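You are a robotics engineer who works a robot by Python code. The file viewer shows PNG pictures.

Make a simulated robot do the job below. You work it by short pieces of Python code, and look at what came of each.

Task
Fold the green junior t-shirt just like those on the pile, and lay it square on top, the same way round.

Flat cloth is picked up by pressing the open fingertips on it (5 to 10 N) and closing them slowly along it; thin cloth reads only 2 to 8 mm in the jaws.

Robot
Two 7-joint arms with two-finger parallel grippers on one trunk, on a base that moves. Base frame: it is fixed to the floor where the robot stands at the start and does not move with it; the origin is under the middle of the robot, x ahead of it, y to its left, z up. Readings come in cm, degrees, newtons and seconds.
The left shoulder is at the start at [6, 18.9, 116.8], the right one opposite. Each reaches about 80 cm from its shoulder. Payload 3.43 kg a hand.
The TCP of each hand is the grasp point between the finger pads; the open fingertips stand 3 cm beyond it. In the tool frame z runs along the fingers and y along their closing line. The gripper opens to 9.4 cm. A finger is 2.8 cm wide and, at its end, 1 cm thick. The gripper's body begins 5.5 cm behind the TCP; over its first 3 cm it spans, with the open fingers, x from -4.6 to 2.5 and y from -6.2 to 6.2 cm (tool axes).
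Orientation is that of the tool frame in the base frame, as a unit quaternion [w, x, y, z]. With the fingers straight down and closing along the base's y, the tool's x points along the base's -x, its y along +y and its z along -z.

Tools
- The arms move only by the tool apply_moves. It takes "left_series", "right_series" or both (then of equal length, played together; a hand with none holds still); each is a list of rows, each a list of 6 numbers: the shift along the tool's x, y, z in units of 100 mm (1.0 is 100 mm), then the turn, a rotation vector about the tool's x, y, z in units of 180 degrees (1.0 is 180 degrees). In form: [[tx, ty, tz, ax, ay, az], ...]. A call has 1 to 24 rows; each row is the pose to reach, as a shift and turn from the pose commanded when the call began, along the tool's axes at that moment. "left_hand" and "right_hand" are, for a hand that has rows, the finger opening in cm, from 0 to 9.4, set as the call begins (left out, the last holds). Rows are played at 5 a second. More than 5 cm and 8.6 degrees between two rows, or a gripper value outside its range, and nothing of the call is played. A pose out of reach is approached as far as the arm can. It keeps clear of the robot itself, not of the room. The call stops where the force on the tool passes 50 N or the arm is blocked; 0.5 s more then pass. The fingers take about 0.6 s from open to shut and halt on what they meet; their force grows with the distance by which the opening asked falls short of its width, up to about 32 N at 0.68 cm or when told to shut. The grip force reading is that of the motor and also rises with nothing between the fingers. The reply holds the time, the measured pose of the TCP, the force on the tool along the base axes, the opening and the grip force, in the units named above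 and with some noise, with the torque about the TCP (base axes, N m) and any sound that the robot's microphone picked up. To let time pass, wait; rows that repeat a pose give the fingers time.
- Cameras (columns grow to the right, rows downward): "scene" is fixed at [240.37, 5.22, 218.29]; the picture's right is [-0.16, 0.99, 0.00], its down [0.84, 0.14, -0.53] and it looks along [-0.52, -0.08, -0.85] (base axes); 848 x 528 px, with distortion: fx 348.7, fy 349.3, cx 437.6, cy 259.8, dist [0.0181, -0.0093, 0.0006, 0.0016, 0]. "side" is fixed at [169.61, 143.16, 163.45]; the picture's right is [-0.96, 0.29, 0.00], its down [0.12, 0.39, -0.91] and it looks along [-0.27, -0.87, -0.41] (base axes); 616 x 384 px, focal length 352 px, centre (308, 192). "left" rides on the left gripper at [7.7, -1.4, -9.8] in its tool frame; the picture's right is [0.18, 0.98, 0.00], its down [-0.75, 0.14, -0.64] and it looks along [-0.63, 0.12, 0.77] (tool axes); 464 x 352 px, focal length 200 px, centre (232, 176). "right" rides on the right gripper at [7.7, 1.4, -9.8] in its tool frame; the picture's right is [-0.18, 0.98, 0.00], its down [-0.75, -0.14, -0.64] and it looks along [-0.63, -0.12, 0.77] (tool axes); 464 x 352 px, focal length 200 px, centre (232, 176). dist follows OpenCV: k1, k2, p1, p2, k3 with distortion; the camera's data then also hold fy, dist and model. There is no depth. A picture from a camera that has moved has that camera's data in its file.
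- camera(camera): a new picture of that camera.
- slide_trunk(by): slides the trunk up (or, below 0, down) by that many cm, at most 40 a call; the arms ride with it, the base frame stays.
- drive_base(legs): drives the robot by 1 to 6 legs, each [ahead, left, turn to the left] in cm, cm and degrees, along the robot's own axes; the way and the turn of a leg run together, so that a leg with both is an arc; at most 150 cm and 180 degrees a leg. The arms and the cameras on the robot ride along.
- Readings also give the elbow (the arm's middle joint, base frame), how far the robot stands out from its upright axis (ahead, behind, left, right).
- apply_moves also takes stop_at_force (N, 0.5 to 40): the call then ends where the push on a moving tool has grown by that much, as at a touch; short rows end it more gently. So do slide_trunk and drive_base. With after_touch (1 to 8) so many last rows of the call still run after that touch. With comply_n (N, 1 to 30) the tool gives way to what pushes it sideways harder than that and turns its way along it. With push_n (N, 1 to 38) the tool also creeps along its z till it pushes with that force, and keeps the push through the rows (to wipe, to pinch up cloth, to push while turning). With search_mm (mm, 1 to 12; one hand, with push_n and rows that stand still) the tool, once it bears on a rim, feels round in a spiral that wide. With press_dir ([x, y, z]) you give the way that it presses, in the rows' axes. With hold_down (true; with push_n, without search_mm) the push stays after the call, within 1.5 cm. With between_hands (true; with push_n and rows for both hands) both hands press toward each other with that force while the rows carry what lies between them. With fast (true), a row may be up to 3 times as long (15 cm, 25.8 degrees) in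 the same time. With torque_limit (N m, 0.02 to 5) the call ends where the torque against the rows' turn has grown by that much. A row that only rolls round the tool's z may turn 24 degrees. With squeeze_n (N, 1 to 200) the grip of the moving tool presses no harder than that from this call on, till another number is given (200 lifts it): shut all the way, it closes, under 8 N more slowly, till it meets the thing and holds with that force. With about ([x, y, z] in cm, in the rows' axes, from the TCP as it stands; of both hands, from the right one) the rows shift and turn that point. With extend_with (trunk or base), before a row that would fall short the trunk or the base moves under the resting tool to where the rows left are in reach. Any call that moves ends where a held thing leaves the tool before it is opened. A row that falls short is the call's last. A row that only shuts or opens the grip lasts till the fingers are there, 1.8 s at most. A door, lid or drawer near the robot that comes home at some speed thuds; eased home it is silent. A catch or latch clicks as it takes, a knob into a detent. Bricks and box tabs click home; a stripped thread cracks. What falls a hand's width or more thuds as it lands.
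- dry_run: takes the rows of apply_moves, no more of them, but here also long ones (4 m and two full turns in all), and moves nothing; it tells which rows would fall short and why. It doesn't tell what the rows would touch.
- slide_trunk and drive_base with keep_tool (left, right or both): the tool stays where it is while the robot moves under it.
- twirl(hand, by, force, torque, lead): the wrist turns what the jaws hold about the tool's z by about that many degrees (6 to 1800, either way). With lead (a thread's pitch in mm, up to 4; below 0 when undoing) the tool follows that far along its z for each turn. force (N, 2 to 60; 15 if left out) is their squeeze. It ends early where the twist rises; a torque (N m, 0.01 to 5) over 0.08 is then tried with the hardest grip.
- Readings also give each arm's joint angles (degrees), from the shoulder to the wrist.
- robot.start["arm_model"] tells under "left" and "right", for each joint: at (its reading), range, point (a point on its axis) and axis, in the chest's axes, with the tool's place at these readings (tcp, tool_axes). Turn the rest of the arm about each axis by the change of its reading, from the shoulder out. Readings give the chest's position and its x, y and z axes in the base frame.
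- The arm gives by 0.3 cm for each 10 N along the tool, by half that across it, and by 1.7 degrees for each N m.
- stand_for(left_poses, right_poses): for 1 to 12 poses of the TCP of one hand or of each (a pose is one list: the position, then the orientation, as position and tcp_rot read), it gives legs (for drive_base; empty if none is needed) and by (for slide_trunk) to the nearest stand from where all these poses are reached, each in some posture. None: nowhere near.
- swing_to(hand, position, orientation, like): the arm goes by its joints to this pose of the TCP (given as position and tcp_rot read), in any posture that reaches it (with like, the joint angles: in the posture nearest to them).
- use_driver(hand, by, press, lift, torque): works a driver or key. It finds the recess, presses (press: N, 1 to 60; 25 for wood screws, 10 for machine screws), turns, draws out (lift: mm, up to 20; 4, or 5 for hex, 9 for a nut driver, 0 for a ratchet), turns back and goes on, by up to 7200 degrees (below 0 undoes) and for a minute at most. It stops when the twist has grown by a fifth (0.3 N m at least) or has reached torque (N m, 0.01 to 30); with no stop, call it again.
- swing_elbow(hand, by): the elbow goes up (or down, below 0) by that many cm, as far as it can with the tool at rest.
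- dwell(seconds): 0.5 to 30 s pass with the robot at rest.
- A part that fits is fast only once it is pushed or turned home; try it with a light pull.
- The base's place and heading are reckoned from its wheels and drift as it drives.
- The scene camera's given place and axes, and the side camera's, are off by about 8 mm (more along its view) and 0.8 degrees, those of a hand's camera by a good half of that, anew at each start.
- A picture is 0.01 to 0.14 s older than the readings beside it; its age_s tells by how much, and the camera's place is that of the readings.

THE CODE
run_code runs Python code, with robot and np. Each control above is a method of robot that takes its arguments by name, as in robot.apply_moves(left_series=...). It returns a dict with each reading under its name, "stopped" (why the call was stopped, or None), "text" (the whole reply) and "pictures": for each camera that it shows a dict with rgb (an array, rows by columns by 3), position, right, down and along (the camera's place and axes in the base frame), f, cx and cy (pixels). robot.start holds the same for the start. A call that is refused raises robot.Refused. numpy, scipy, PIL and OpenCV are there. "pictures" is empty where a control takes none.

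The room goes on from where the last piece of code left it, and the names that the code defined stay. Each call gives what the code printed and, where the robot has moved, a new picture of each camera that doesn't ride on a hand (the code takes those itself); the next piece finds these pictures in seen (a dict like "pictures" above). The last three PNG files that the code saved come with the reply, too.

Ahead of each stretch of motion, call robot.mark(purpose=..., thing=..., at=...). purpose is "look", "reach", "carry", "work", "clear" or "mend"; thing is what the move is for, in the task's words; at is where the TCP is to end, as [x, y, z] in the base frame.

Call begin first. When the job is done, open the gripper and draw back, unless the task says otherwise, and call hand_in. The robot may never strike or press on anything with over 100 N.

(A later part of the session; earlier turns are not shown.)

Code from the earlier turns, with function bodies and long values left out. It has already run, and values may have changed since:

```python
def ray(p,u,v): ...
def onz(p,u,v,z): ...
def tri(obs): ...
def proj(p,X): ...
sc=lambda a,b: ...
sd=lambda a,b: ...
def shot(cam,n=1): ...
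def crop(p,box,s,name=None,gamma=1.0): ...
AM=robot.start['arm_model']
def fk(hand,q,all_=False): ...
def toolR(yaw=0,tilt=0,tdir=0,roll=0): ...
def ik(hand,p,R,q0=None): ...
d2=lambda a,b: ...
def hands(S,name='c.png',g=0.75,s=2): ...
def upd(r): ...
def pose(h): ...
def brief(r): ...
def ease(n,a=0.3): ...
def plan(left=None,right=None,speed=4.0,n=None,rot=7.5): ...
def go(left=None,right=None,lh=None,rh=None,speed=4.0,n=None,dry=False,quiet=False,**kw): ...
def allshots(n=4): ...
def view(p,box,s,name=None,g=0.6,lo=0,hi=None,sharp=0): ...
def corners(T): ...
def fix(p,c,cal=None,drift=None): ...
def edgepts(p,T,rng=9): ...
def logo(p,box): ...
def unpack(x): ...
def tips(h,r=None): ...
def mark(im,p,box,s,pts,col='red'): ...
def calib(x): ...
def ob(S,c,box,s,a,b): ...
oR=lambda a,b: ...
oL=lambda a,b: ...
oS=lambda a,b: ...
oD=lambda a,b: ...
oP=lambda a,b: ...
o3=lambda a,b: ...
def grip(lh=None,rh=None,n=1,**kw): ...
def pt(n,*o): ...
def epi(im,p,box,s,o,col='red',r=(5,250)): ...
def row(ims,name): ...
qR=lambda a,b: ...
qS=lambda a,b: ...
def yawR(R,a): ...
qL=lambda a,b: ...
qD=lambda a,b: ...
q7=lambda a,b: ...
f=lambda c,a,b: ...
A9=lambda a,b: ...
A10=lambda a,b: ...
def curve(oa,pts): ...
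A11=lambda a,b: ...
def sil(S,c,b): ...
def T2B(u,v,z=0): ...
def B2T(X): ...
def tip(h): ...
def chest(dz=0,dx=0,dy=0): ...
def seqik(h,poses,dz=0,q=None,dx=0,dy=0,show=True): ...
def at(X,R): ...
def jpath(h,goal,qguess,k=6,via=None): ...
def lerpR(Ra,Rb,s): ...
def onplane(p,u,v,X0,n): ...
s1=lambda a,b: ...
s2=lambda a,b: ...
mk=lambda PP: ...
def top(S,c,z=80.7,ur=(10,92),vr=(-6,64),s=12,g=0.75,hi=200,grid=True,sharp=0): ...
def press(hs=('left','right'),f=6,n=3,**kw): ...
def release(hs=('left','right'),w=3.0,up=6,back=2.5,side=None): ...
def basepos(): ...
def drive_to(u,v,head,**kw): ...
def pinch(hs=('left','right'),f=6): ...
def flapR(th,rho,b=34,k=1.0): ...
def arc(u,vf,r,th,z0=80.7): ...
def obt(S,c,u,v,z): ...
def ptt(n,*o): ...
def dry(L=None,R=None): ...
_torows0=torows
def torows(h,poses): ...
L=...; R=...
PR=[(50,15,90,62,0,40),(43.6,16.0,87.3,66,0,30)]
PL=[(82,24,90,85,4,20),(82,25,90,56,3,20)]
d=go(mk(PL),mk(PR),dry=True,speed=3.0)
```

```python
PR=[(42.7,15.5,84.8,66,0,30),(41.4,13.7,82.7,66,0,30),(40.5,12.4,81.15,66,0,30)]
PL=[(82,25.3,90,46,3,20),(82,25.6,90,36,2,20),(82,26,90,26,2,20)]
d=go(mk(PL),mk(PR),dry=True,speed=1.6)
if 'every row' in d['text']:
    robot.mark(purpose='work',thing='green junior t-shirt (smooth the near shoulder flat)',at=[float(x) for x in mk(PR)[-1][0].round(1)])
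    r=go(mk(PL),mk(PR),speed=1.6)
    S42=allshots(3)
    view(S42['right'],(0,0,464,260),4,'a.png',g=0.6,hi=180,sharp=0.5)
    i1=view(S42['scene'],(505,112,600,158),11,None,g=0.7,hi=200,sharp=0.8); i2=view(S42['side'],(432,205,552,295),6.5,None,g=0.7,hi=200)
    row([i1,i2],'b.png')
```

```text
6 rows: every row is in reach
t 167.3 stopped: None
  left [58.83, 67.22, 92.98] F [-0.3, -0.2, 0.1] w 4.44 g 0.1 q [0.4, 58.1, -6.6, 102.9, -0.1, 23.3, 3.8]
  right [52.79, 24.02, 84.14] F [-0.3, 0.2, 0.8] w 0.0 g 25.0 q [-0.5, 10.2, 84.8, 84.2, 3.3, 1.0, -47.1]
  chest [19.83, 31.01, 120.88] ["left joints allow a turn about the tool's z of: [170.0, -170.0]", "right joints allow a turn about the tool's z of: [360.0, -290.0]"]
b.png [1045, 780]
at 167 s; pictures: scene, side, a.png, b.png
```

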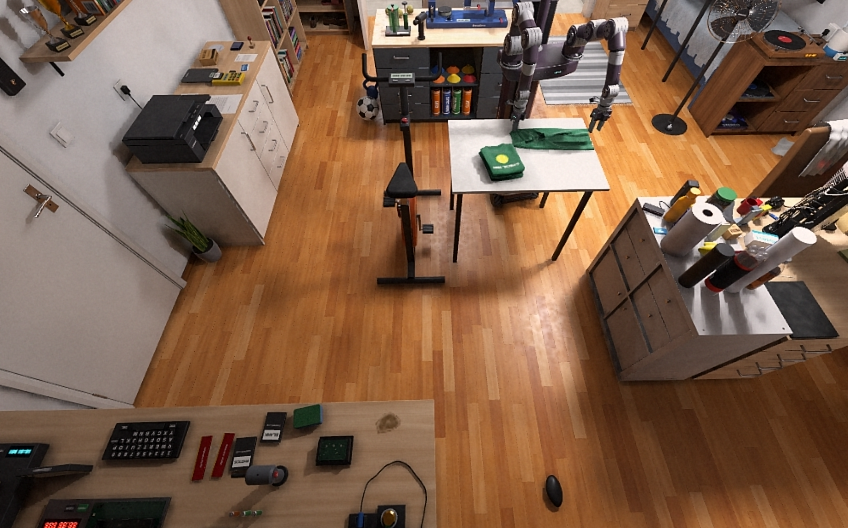

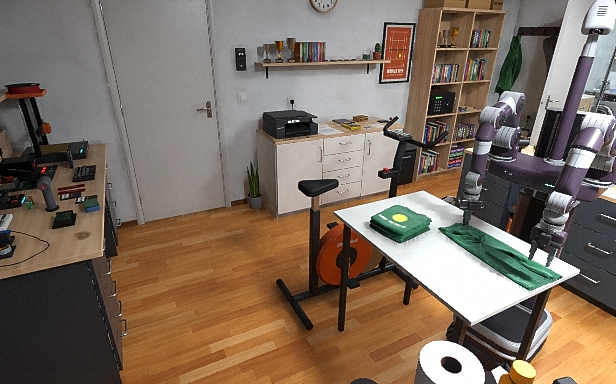

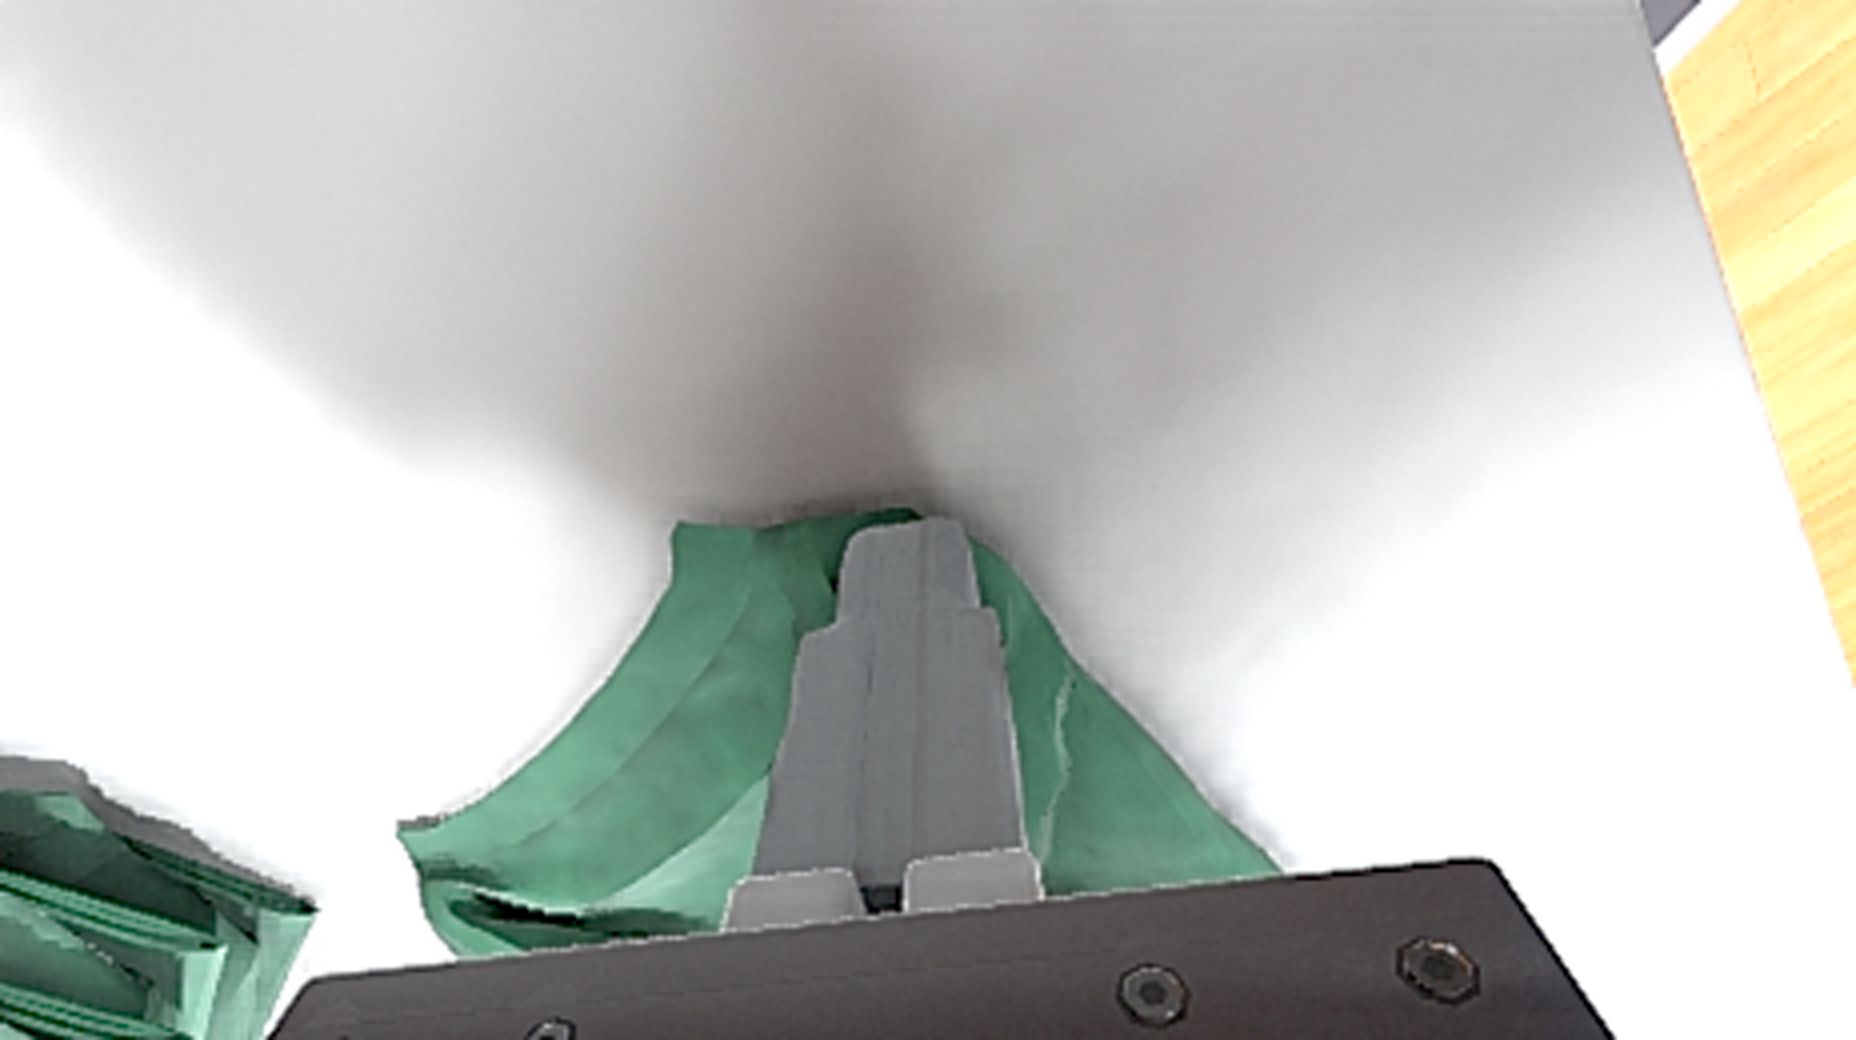

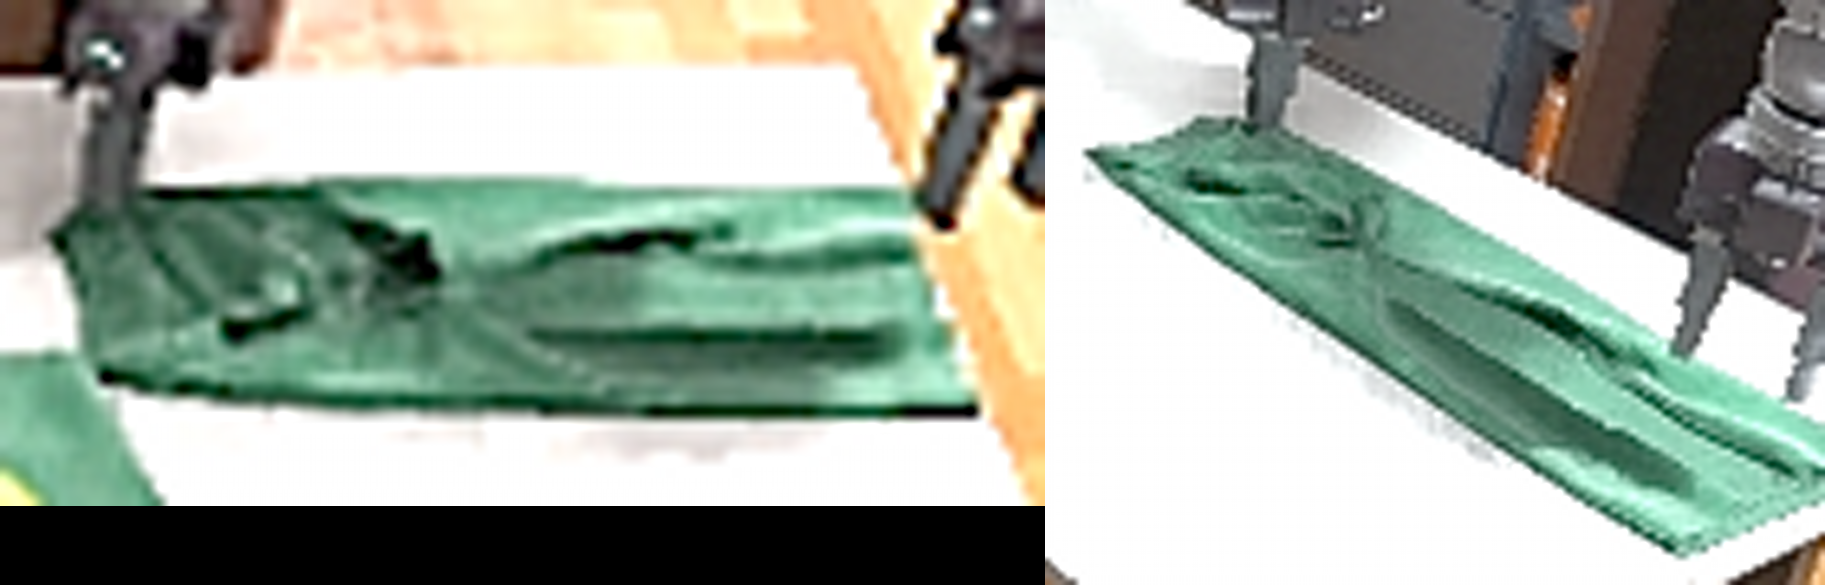

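```python
PR=[(40.8,13.0,84.0,64,0,30),(43.6,19.5,87.8,60,0,30),(46.3,25.8,87.0,56,0,30)]
PL=[(82,26.3,90,12,1,20),(82,26.8,90,-12,0,20),(82,27.3,90,-34,0,20)]
d=go(mk(PL),mk(PR),dry=True,speed=2.6)
if 'every row' in d['text']:
    robot.mark(purpose='reach',thing='green junior t-shirt (the pleat in its far sleeve)',at=[float(x) for x in mk(PR)[-1][0].round(1)])
    r=go(mk(PL),mk(PR),speed=2.6)
    S43=allshots(4)
    view(S43['right'],(0,0,464,260),4,'a.png',g=0.6,hi=180,sharp=0.5)
    i1=view(S43['scene'],(505,112,600,158),11,None,g=0.7,hi=200,sharp=0.8); i2=view(S43['side'],(432,205,552,295),6.5,None,g=0.7,hi=200)
    row([i1,i2],'b.png')
```

```text
10 rows: every row is in reach
t 169.7 stopped: None
  left [60.17, 67.44, 93.0] F [-0.2, -0.1, 0.2] w 4.44 g 0.0 q [0.0, 60.1, -6.2, 96.5, -0.4, 29.8, -55.0]
  right [64.96, 32.07, 90.07] F [-0.3, -0.2, 0.8] w 0.0 g 24.6 q [-4.9, 23.3, 59.5, 73.7, 0.4, 23.5, -29.9]
  chest [19.89, 31.01, 120.93] ["left joints allow a turn about the tool's z of: [110.0, -220.0]", "right joints allow a turn about the tool's z of: [200.0, -140.0]"]
b.png [1045, 780]
at 170 s; pictures: scene, side, a.png, b.png
```

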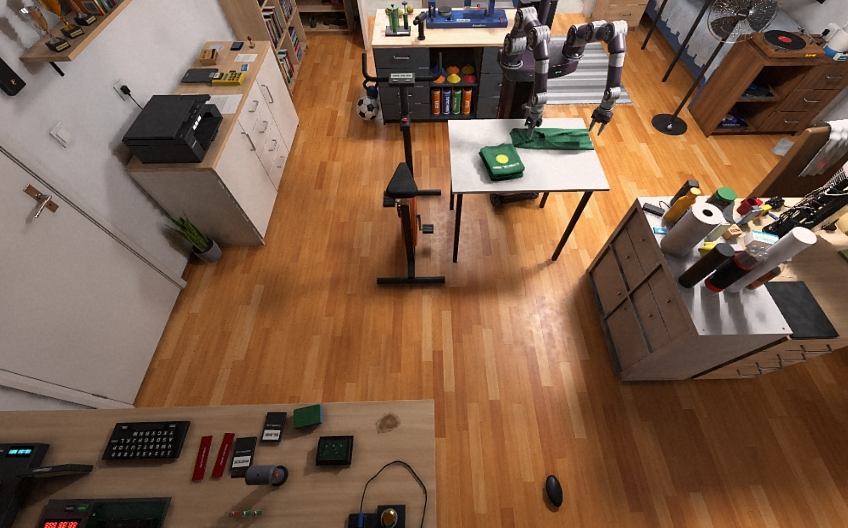

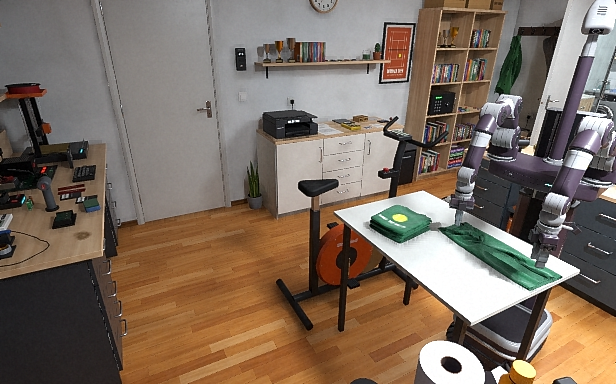

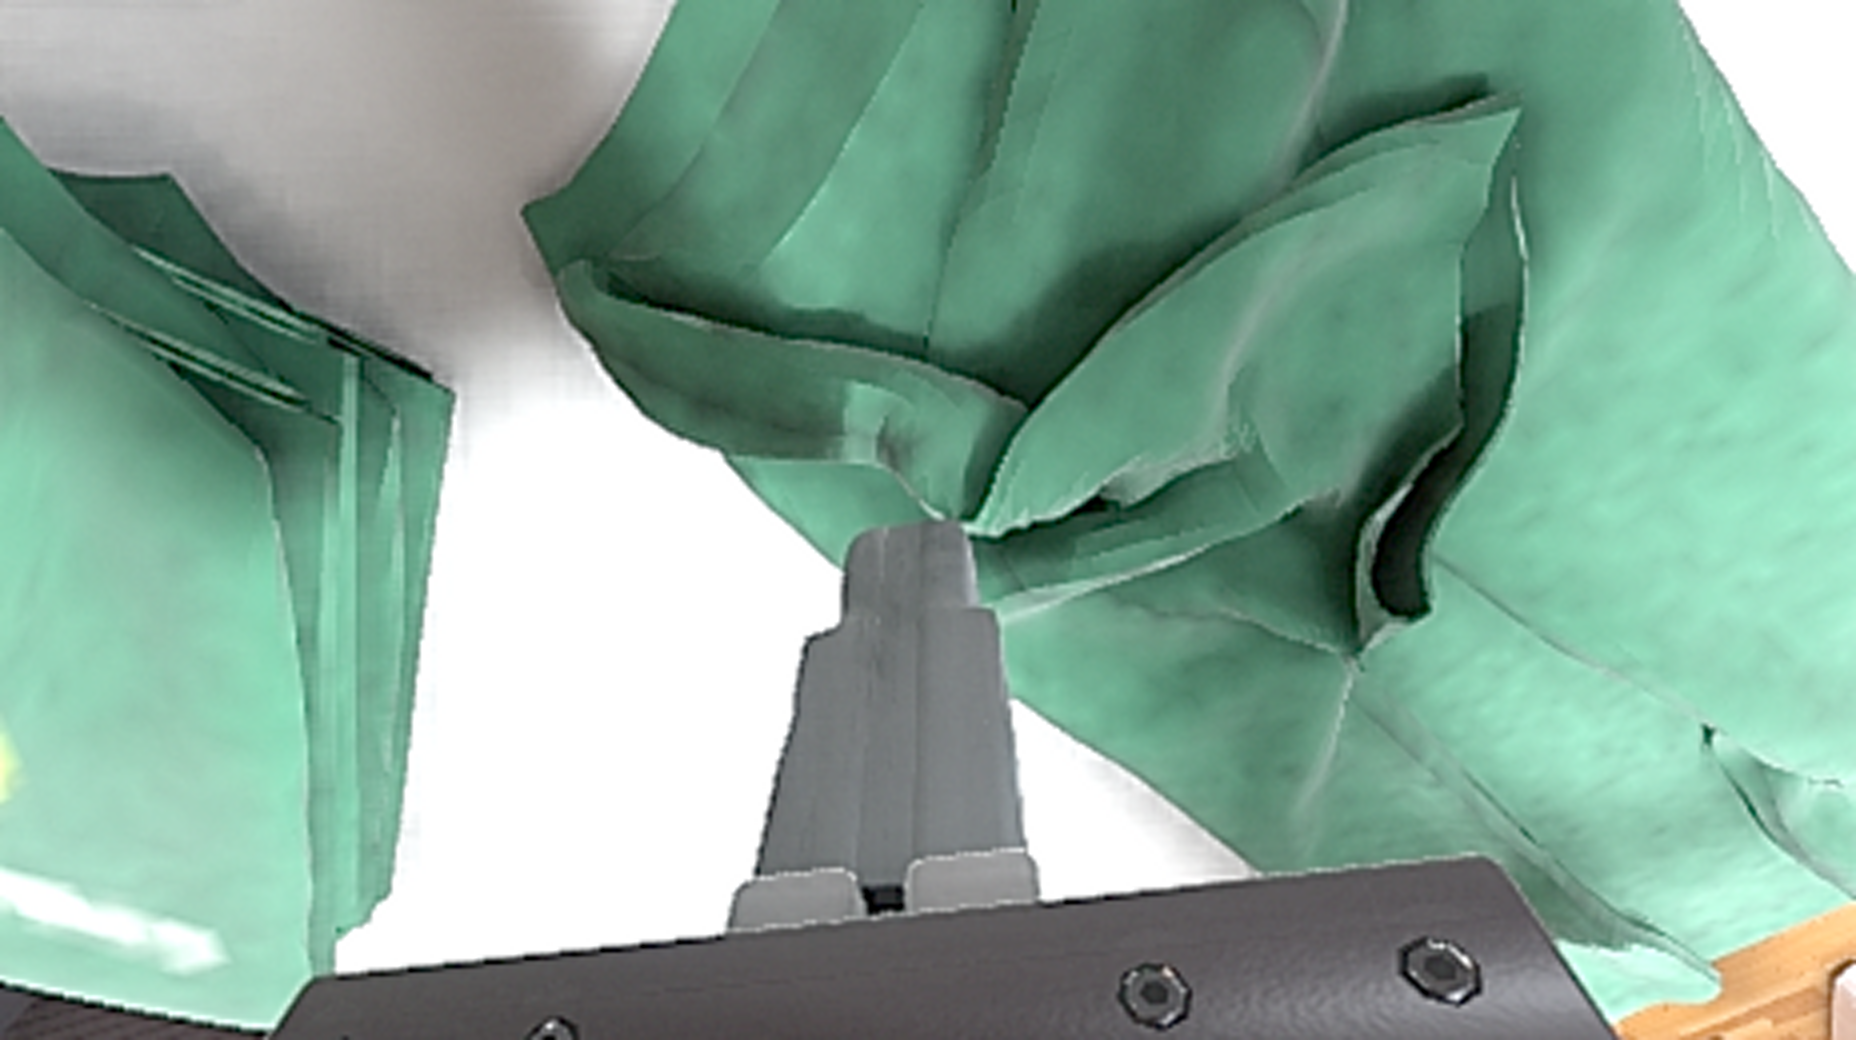

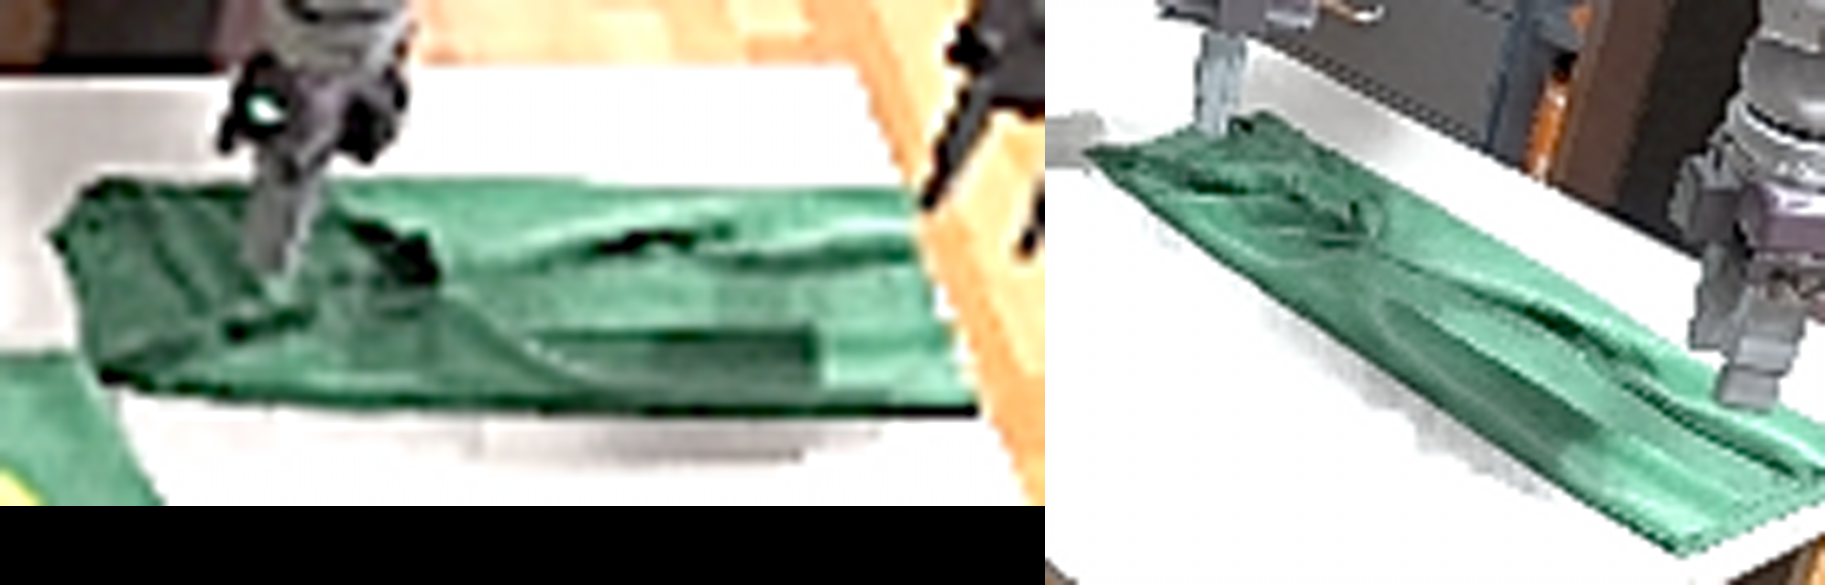

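```python
PR=[(46.0,27.0,84.2,52,0,30),(48.0,23.9,82.7,47,0,30),(50.8,20.8,81.8,42,0,30),(54.3,18.8,81.6,37,0,30),(57.3,17.8,82.2,33,0,30),(61,16.3,87.5,26,0,30)]
PL=[(82,27.5,90,-44,0,20),(82,27.7,90,-56,0,20),(82,27.9,90,-68,0,20),(82,28.1,90,-80,0,20),(82,28.3,90,-90,0,20),(82.2,28.5,89.5,-108,0,20)]
d=go(mk(PL),mk(PR),dry=True,speed=2.0)
if 'every row' in d['text']:
    robot.mark(purpose='work',thing='green junior t-shirt (smooth the far sleeve flat)',at=[float(x) for x in mk(PR)[-1][0].round(1)])
    r=go(mk(PL),mk(PR),speed=2.0,rh=1.2)
    S44=allshots(4)
    hands(S44,'h.png',0.65)
    i1=view(S44['scene'],(505,112,600,158),11,None,g=0.7,hi=200,sharp=0.8); i2=view(S44['side'],(432,205,552,295),6.5,None,g=0.7,hi=200)
    row([i1,i2],'b.png')
    a=top(S44,'scene',80.7,(25,92),(-2,48),13); b=top(S44,'side',80.7,(25,92),(-2,48),13)
    row([a,b],'t2.png')
```

```text
16 rows: every row is in reach
t 173.5 stopped: None
  left [61.27, 67.91, 92.54] F [-0.4, 0.1, 0.0] w 4.44 g 0.1 q [0.1, 61.1, -4.6, 92.2, 0.6, 31.0, -130.5]
  right [53.0, 44.84, 90.49] F [0.2, 0.0, 0.3] w 1.2 g 0.1 q [-33.1, 21.5, 59.4, 76.8, -0.6, 21.7, 29.0]
  chest [19.83, 31.08, 120.93] ["left joints allow a turn about the tool's z of: [40.0, -300.0]", "right joints allow a turn about the tool's z of: [140.0, -200.0]"]
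b.png [1045, 780]
t2.png [871, 871]
at 174 s; pictures: scene, side, h.png, b.png, t2.png
```

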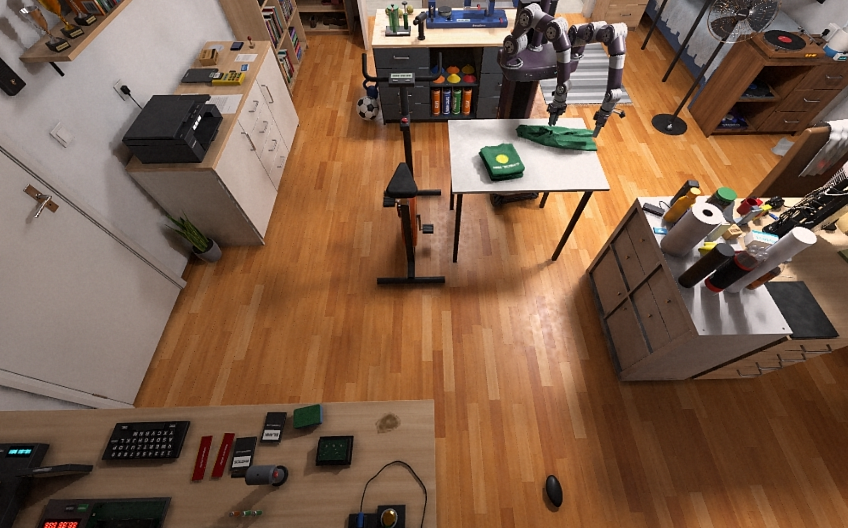

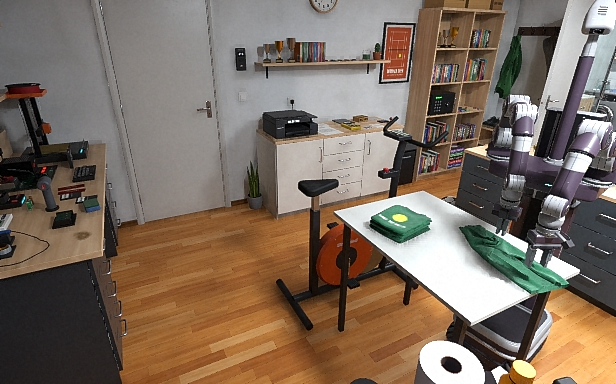

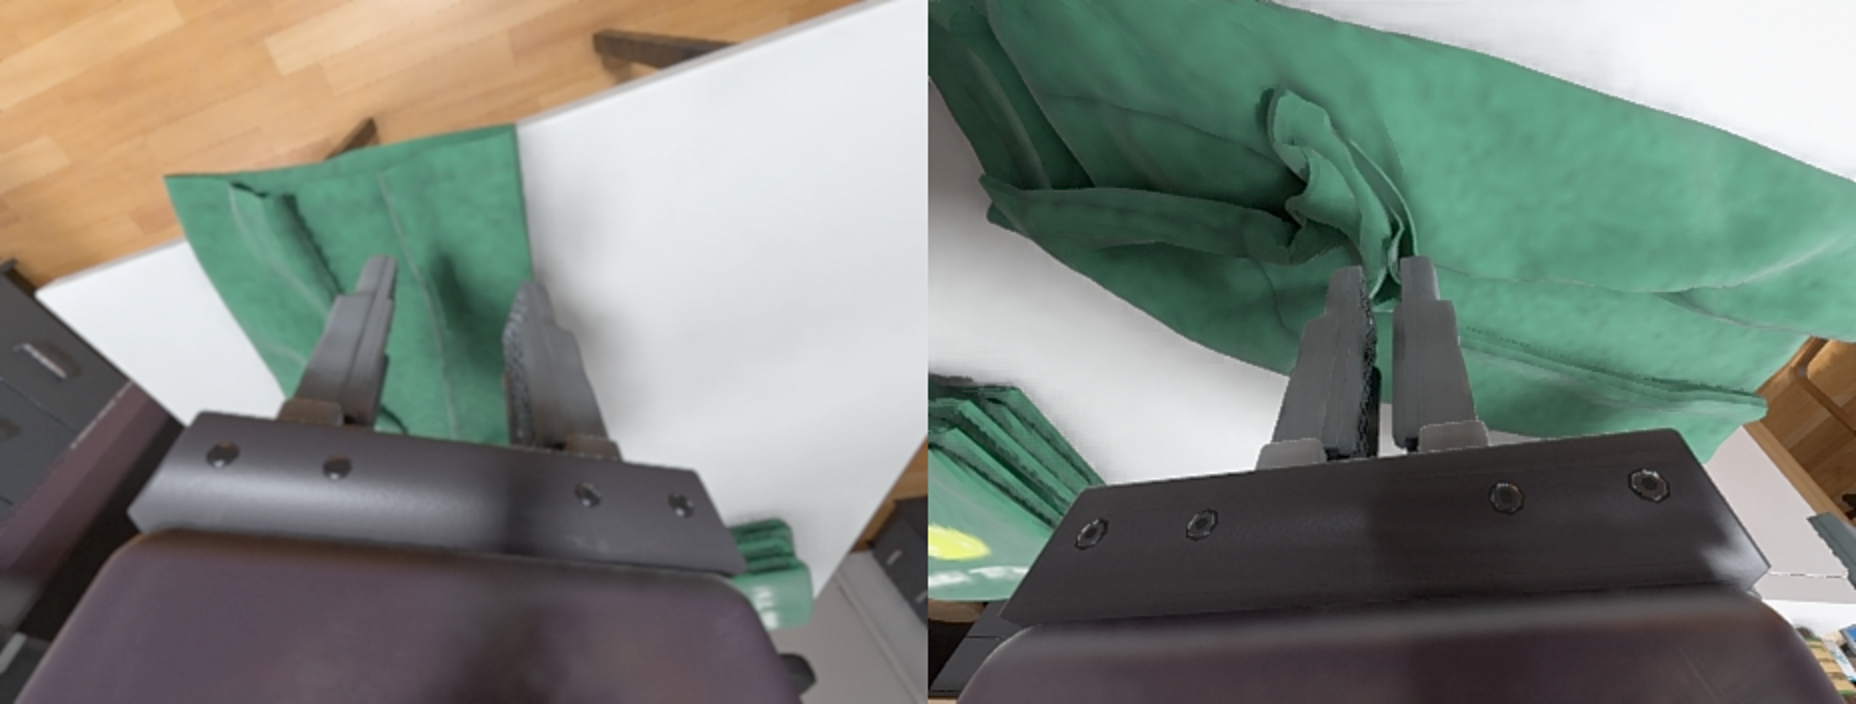

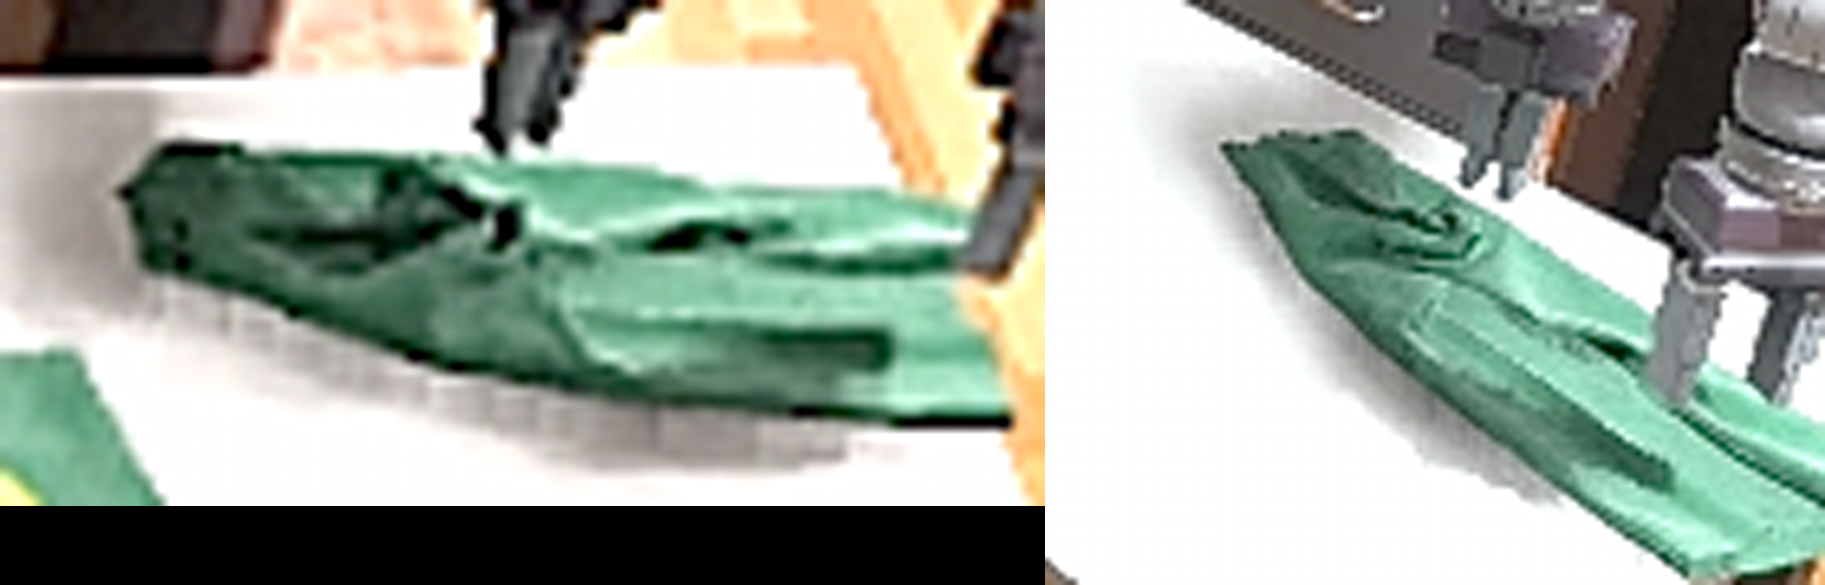

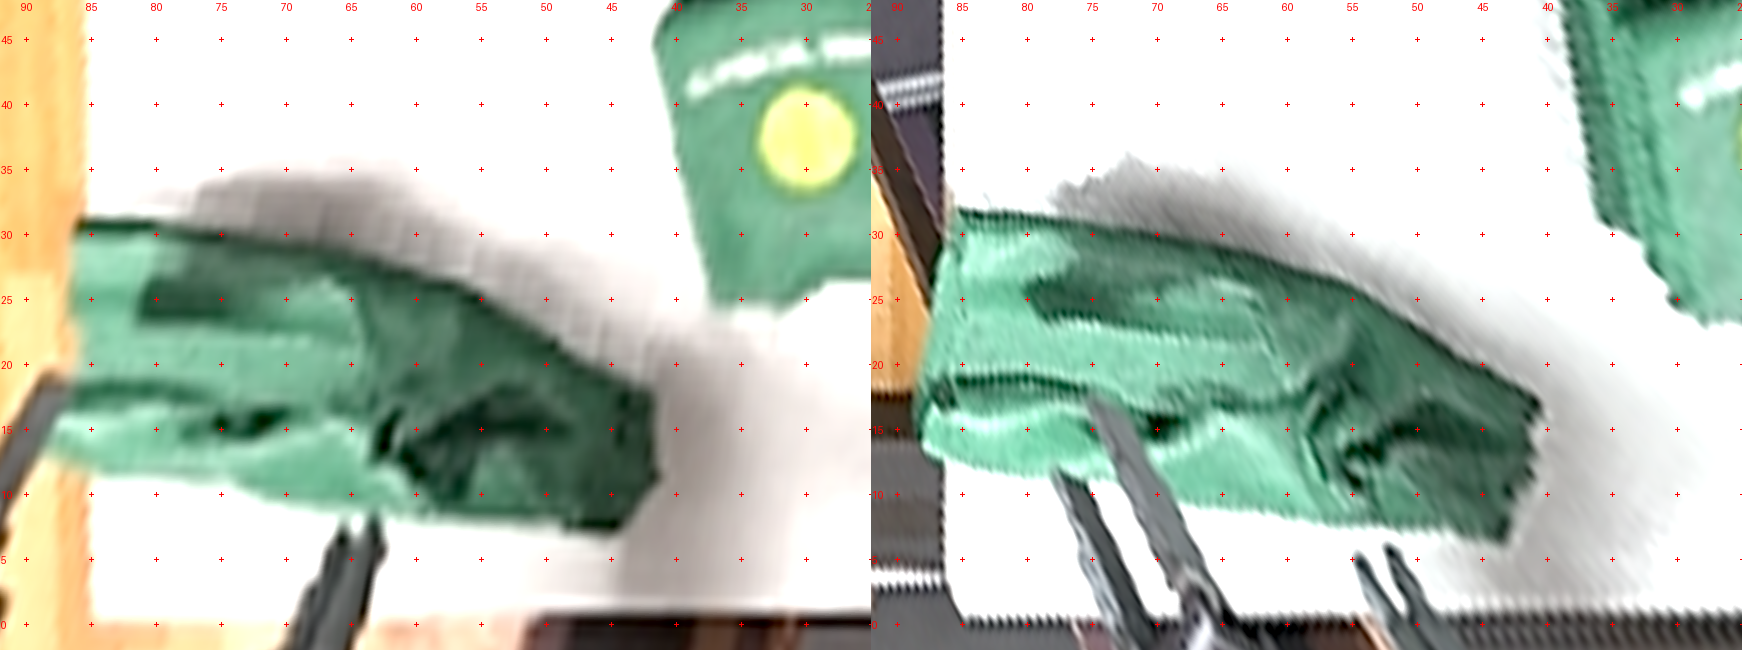

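```python
S44=allshots(8)
view(S44['right'],(0,0,280,210),6.5,'a.png',g=0.55,hi=150,sharp=0.5)
i1=view(S44['scene'],(510,118,565,153),16,None,g=0.6,hi=150,sharp=0.8); i2=view(S44['side'],(452,215,512,260),14,None,g=0.6,hi=150)
row([i1,i2],'b.png')
a=top(S44,'right',81.5,(36,70),(2,34),26,hi=150); b=top(S44,'left',81,(60,94),(4,36),26,hi=190)
row([b,a],'t.png')
```

```text
b.png [880, 840]
t.png [884, 884]
at 174 s; pictures: a.png, b.png, t.png
```

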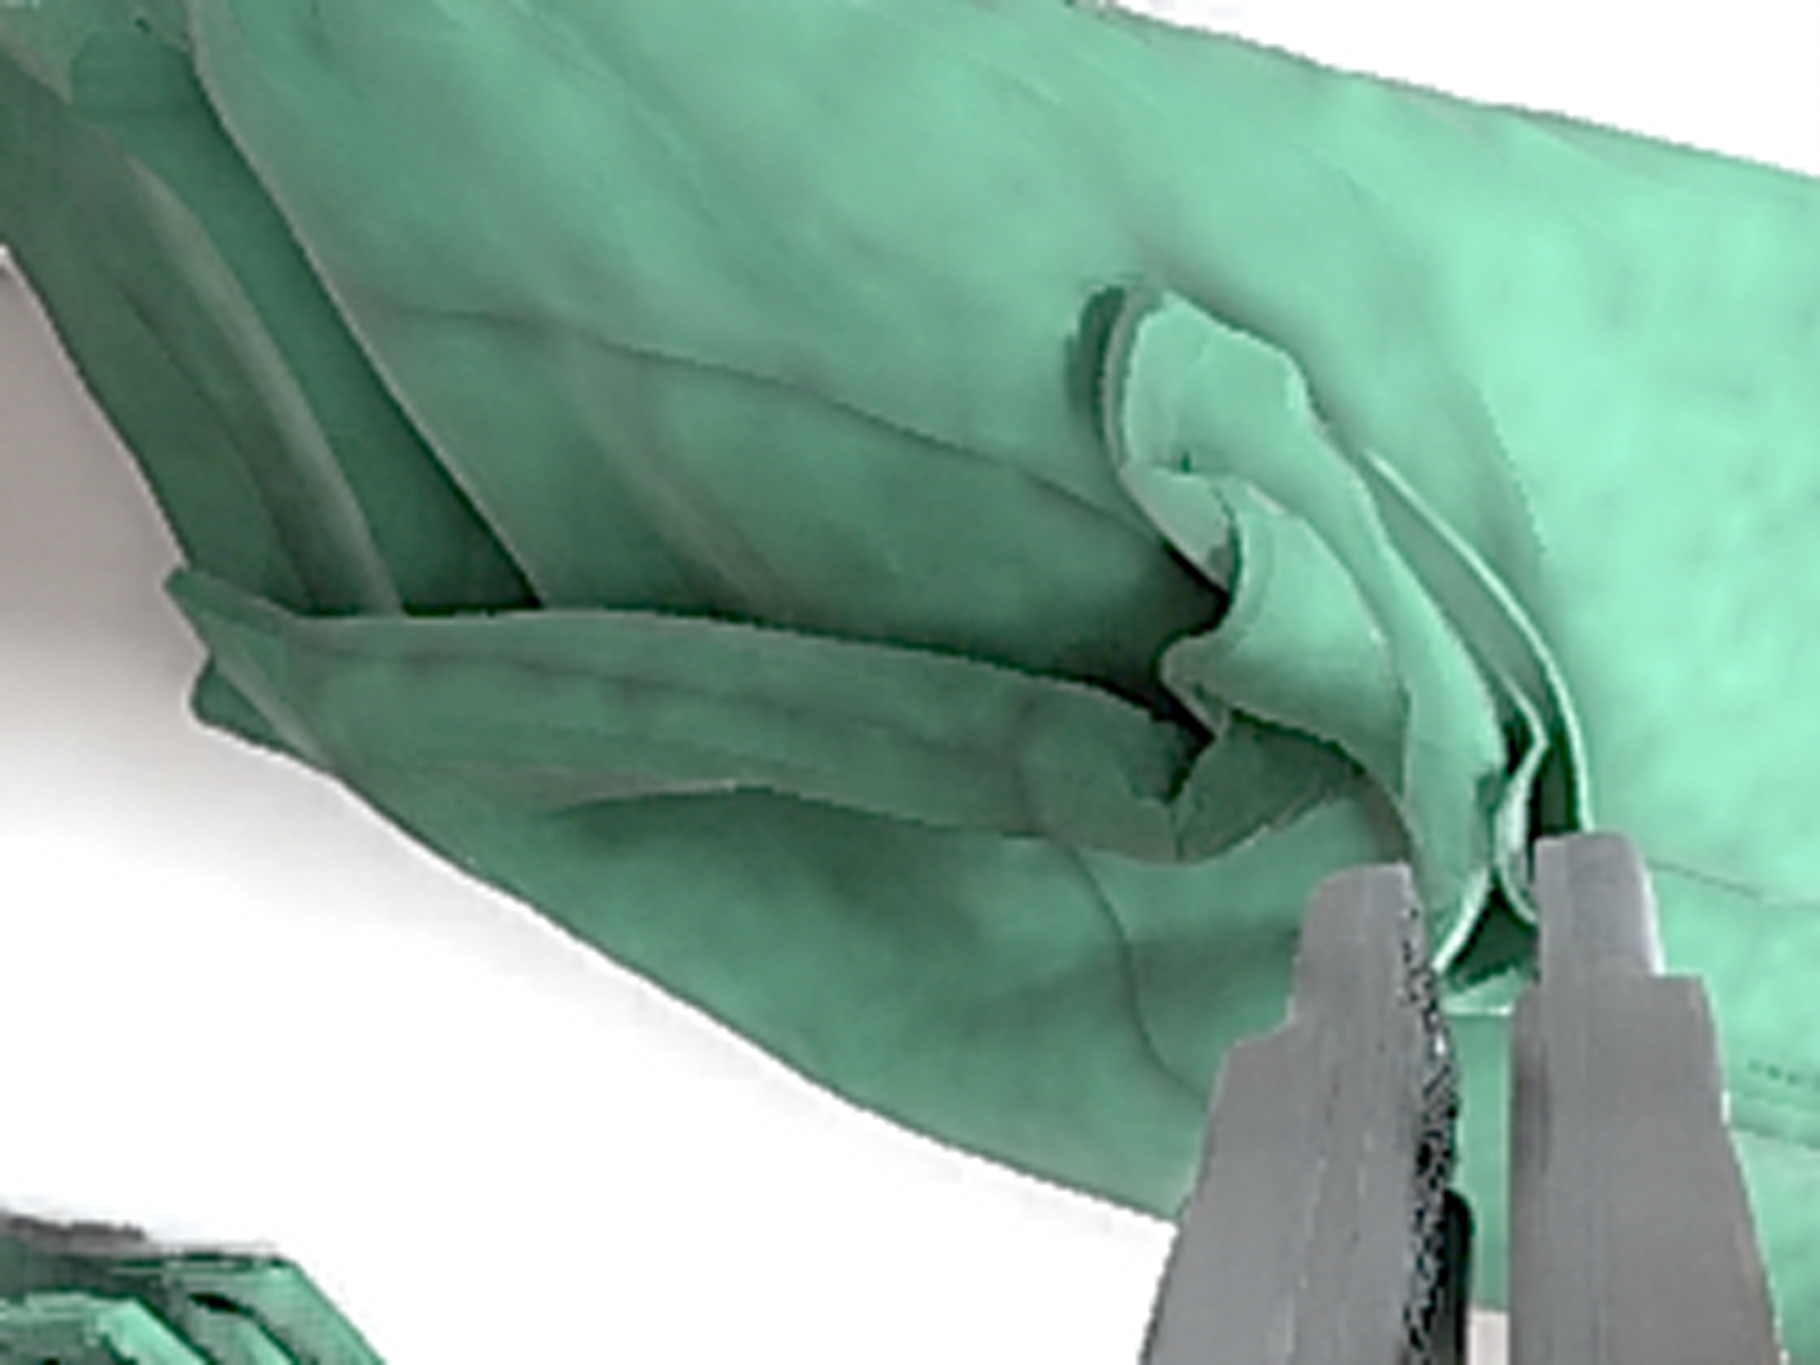

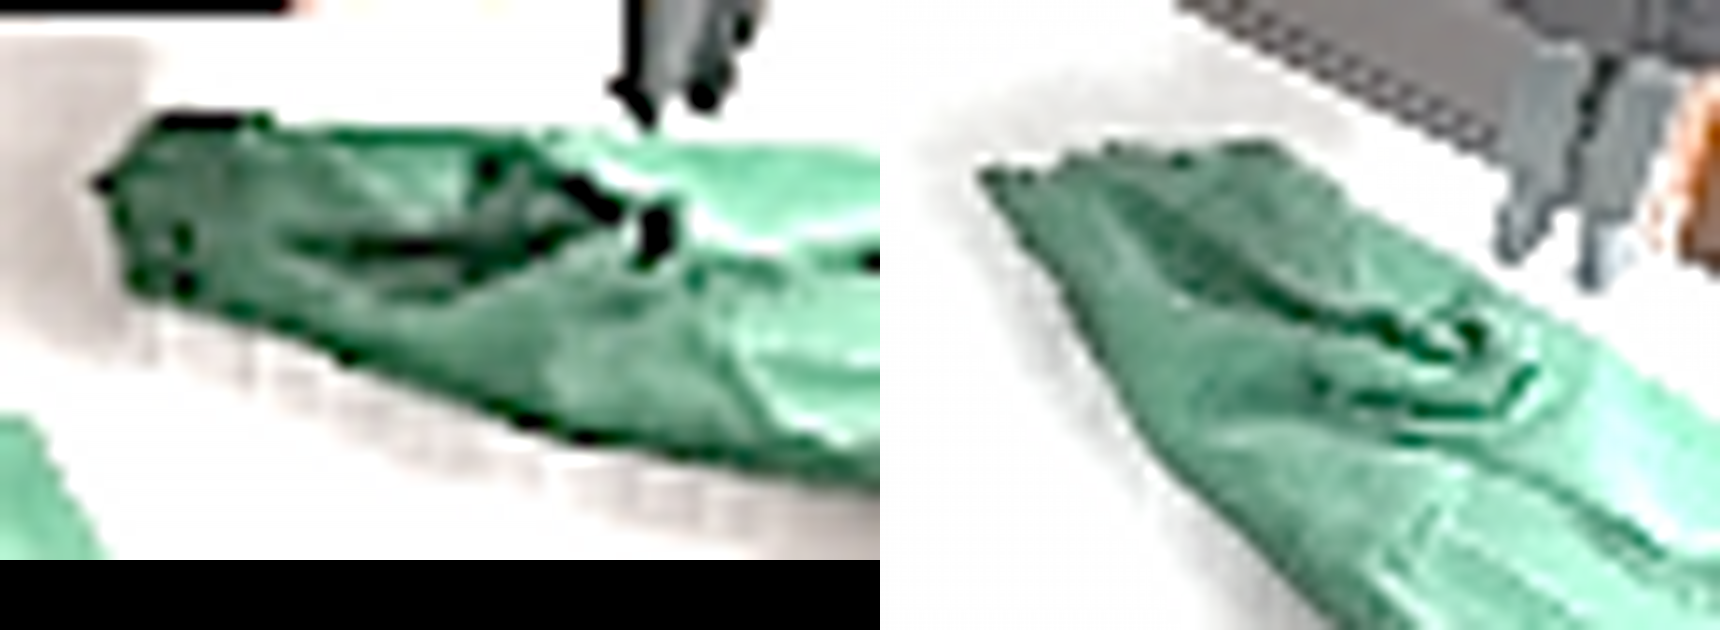

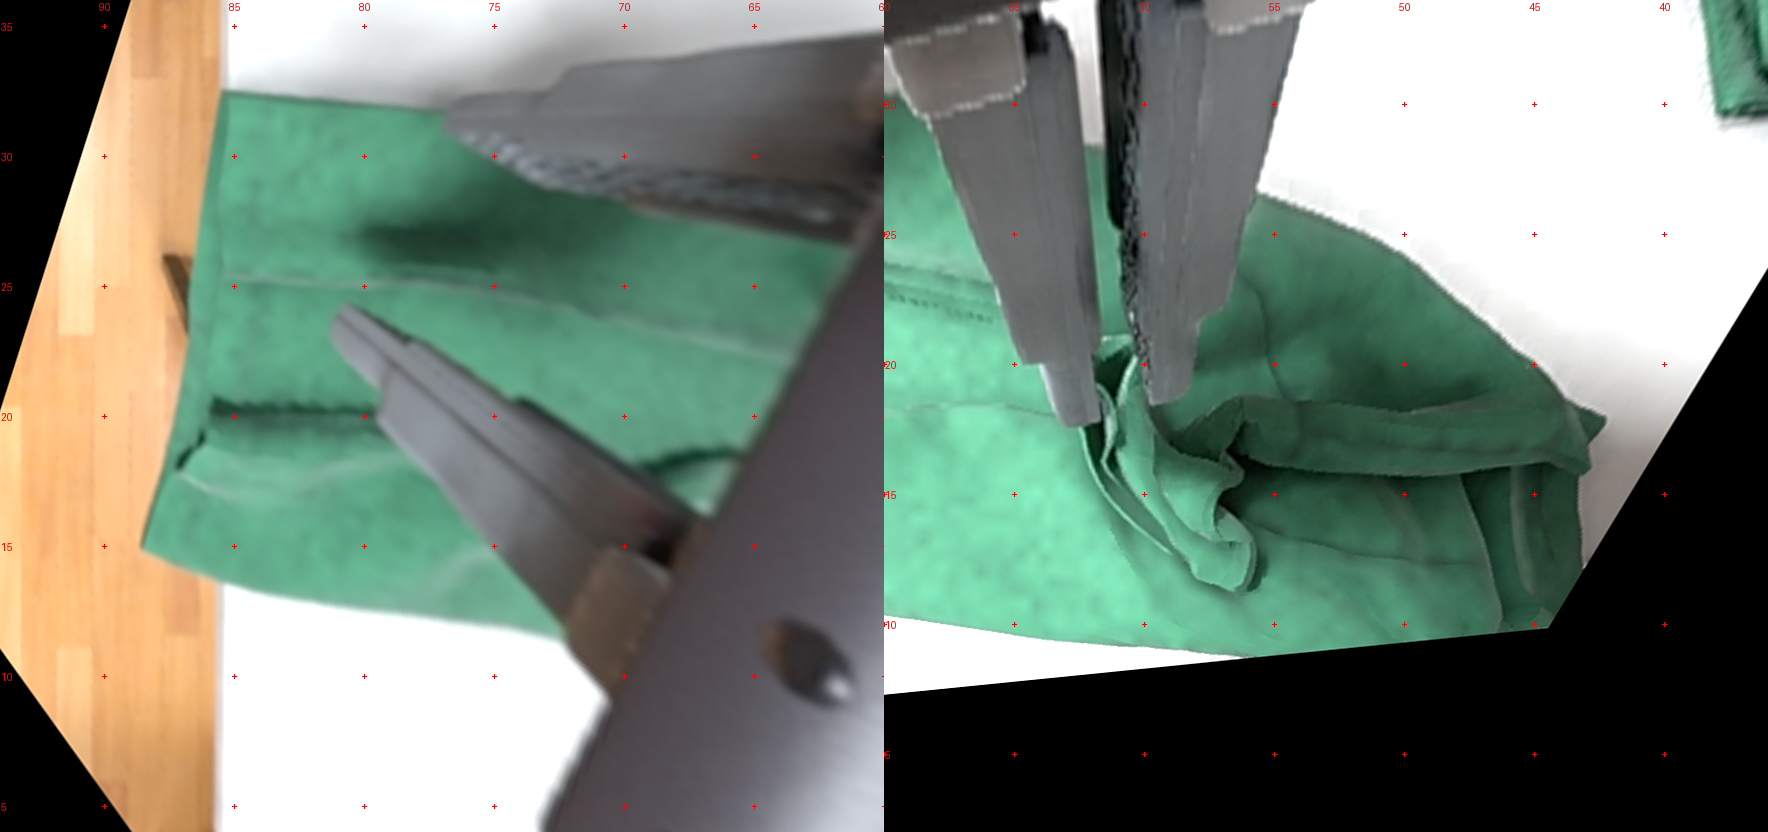

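```python
PR=[(58.8,14.2,87.8,36,0,30),(57.0,12.6,87.0,46,0,30)]
PL=[(76,28,86,-128,0,20),(73.5,27.6,81.3,-140,0,20)]
d=go(mk(PL),mk(PR),dry=True,speed=2.6)
if 'every row' in d['text']:
    robot.mark(purpose='mend',thing='green junior t-shirt (hold the far flap down, reach for the bunched cuff)',at=[float(x) for x in mk(PR)[-1][0].round(1)])
    r=go(mk(PL),mk(PR),speed=2.6,rh=3.6)
    S45=allshots(5)
    view(S45['right'],(60,0,400,230),5.4,'a.png',g=0.55,hi=160,sharp=0.5)
    a=top(S44,'right',82.5,(38,68),(3,29),30,hi=150); b=top(S45,'right',82.5,(38,68),(3,29),30,hi=160)
    row([a,b],'t.png')
    hands(S45,'h.png',0.65)
```

```text
6 rows: every row is in reach
t 175.9 stopped: None
  left [62.03, 59.19, 84.22] F [-0.2, -0.2, 0.4] w 4.44 g 0.0 q [-10.9, 70.0, -0.2, 88.2, -0.8, 21.8, -150.0]
  right [50.09, 40.22, 90.04] F [-0.3, 0.1, 0.5] w 3.6 g 0.0 q [-32.4, 14.2, 64.9, 86.4, 0.2, 14.3, 8.3]
  chest [19.84, 31.03, 120.93] ["left joints allow a turn about the tool's z of: [20.0, -320.0]", "right joints allow a turn about the tool's z of: [160.0, -180.0]"]
t.png [900, 900]
at 176 s; pictures: scene, side, a.png, t.png, h.png
```

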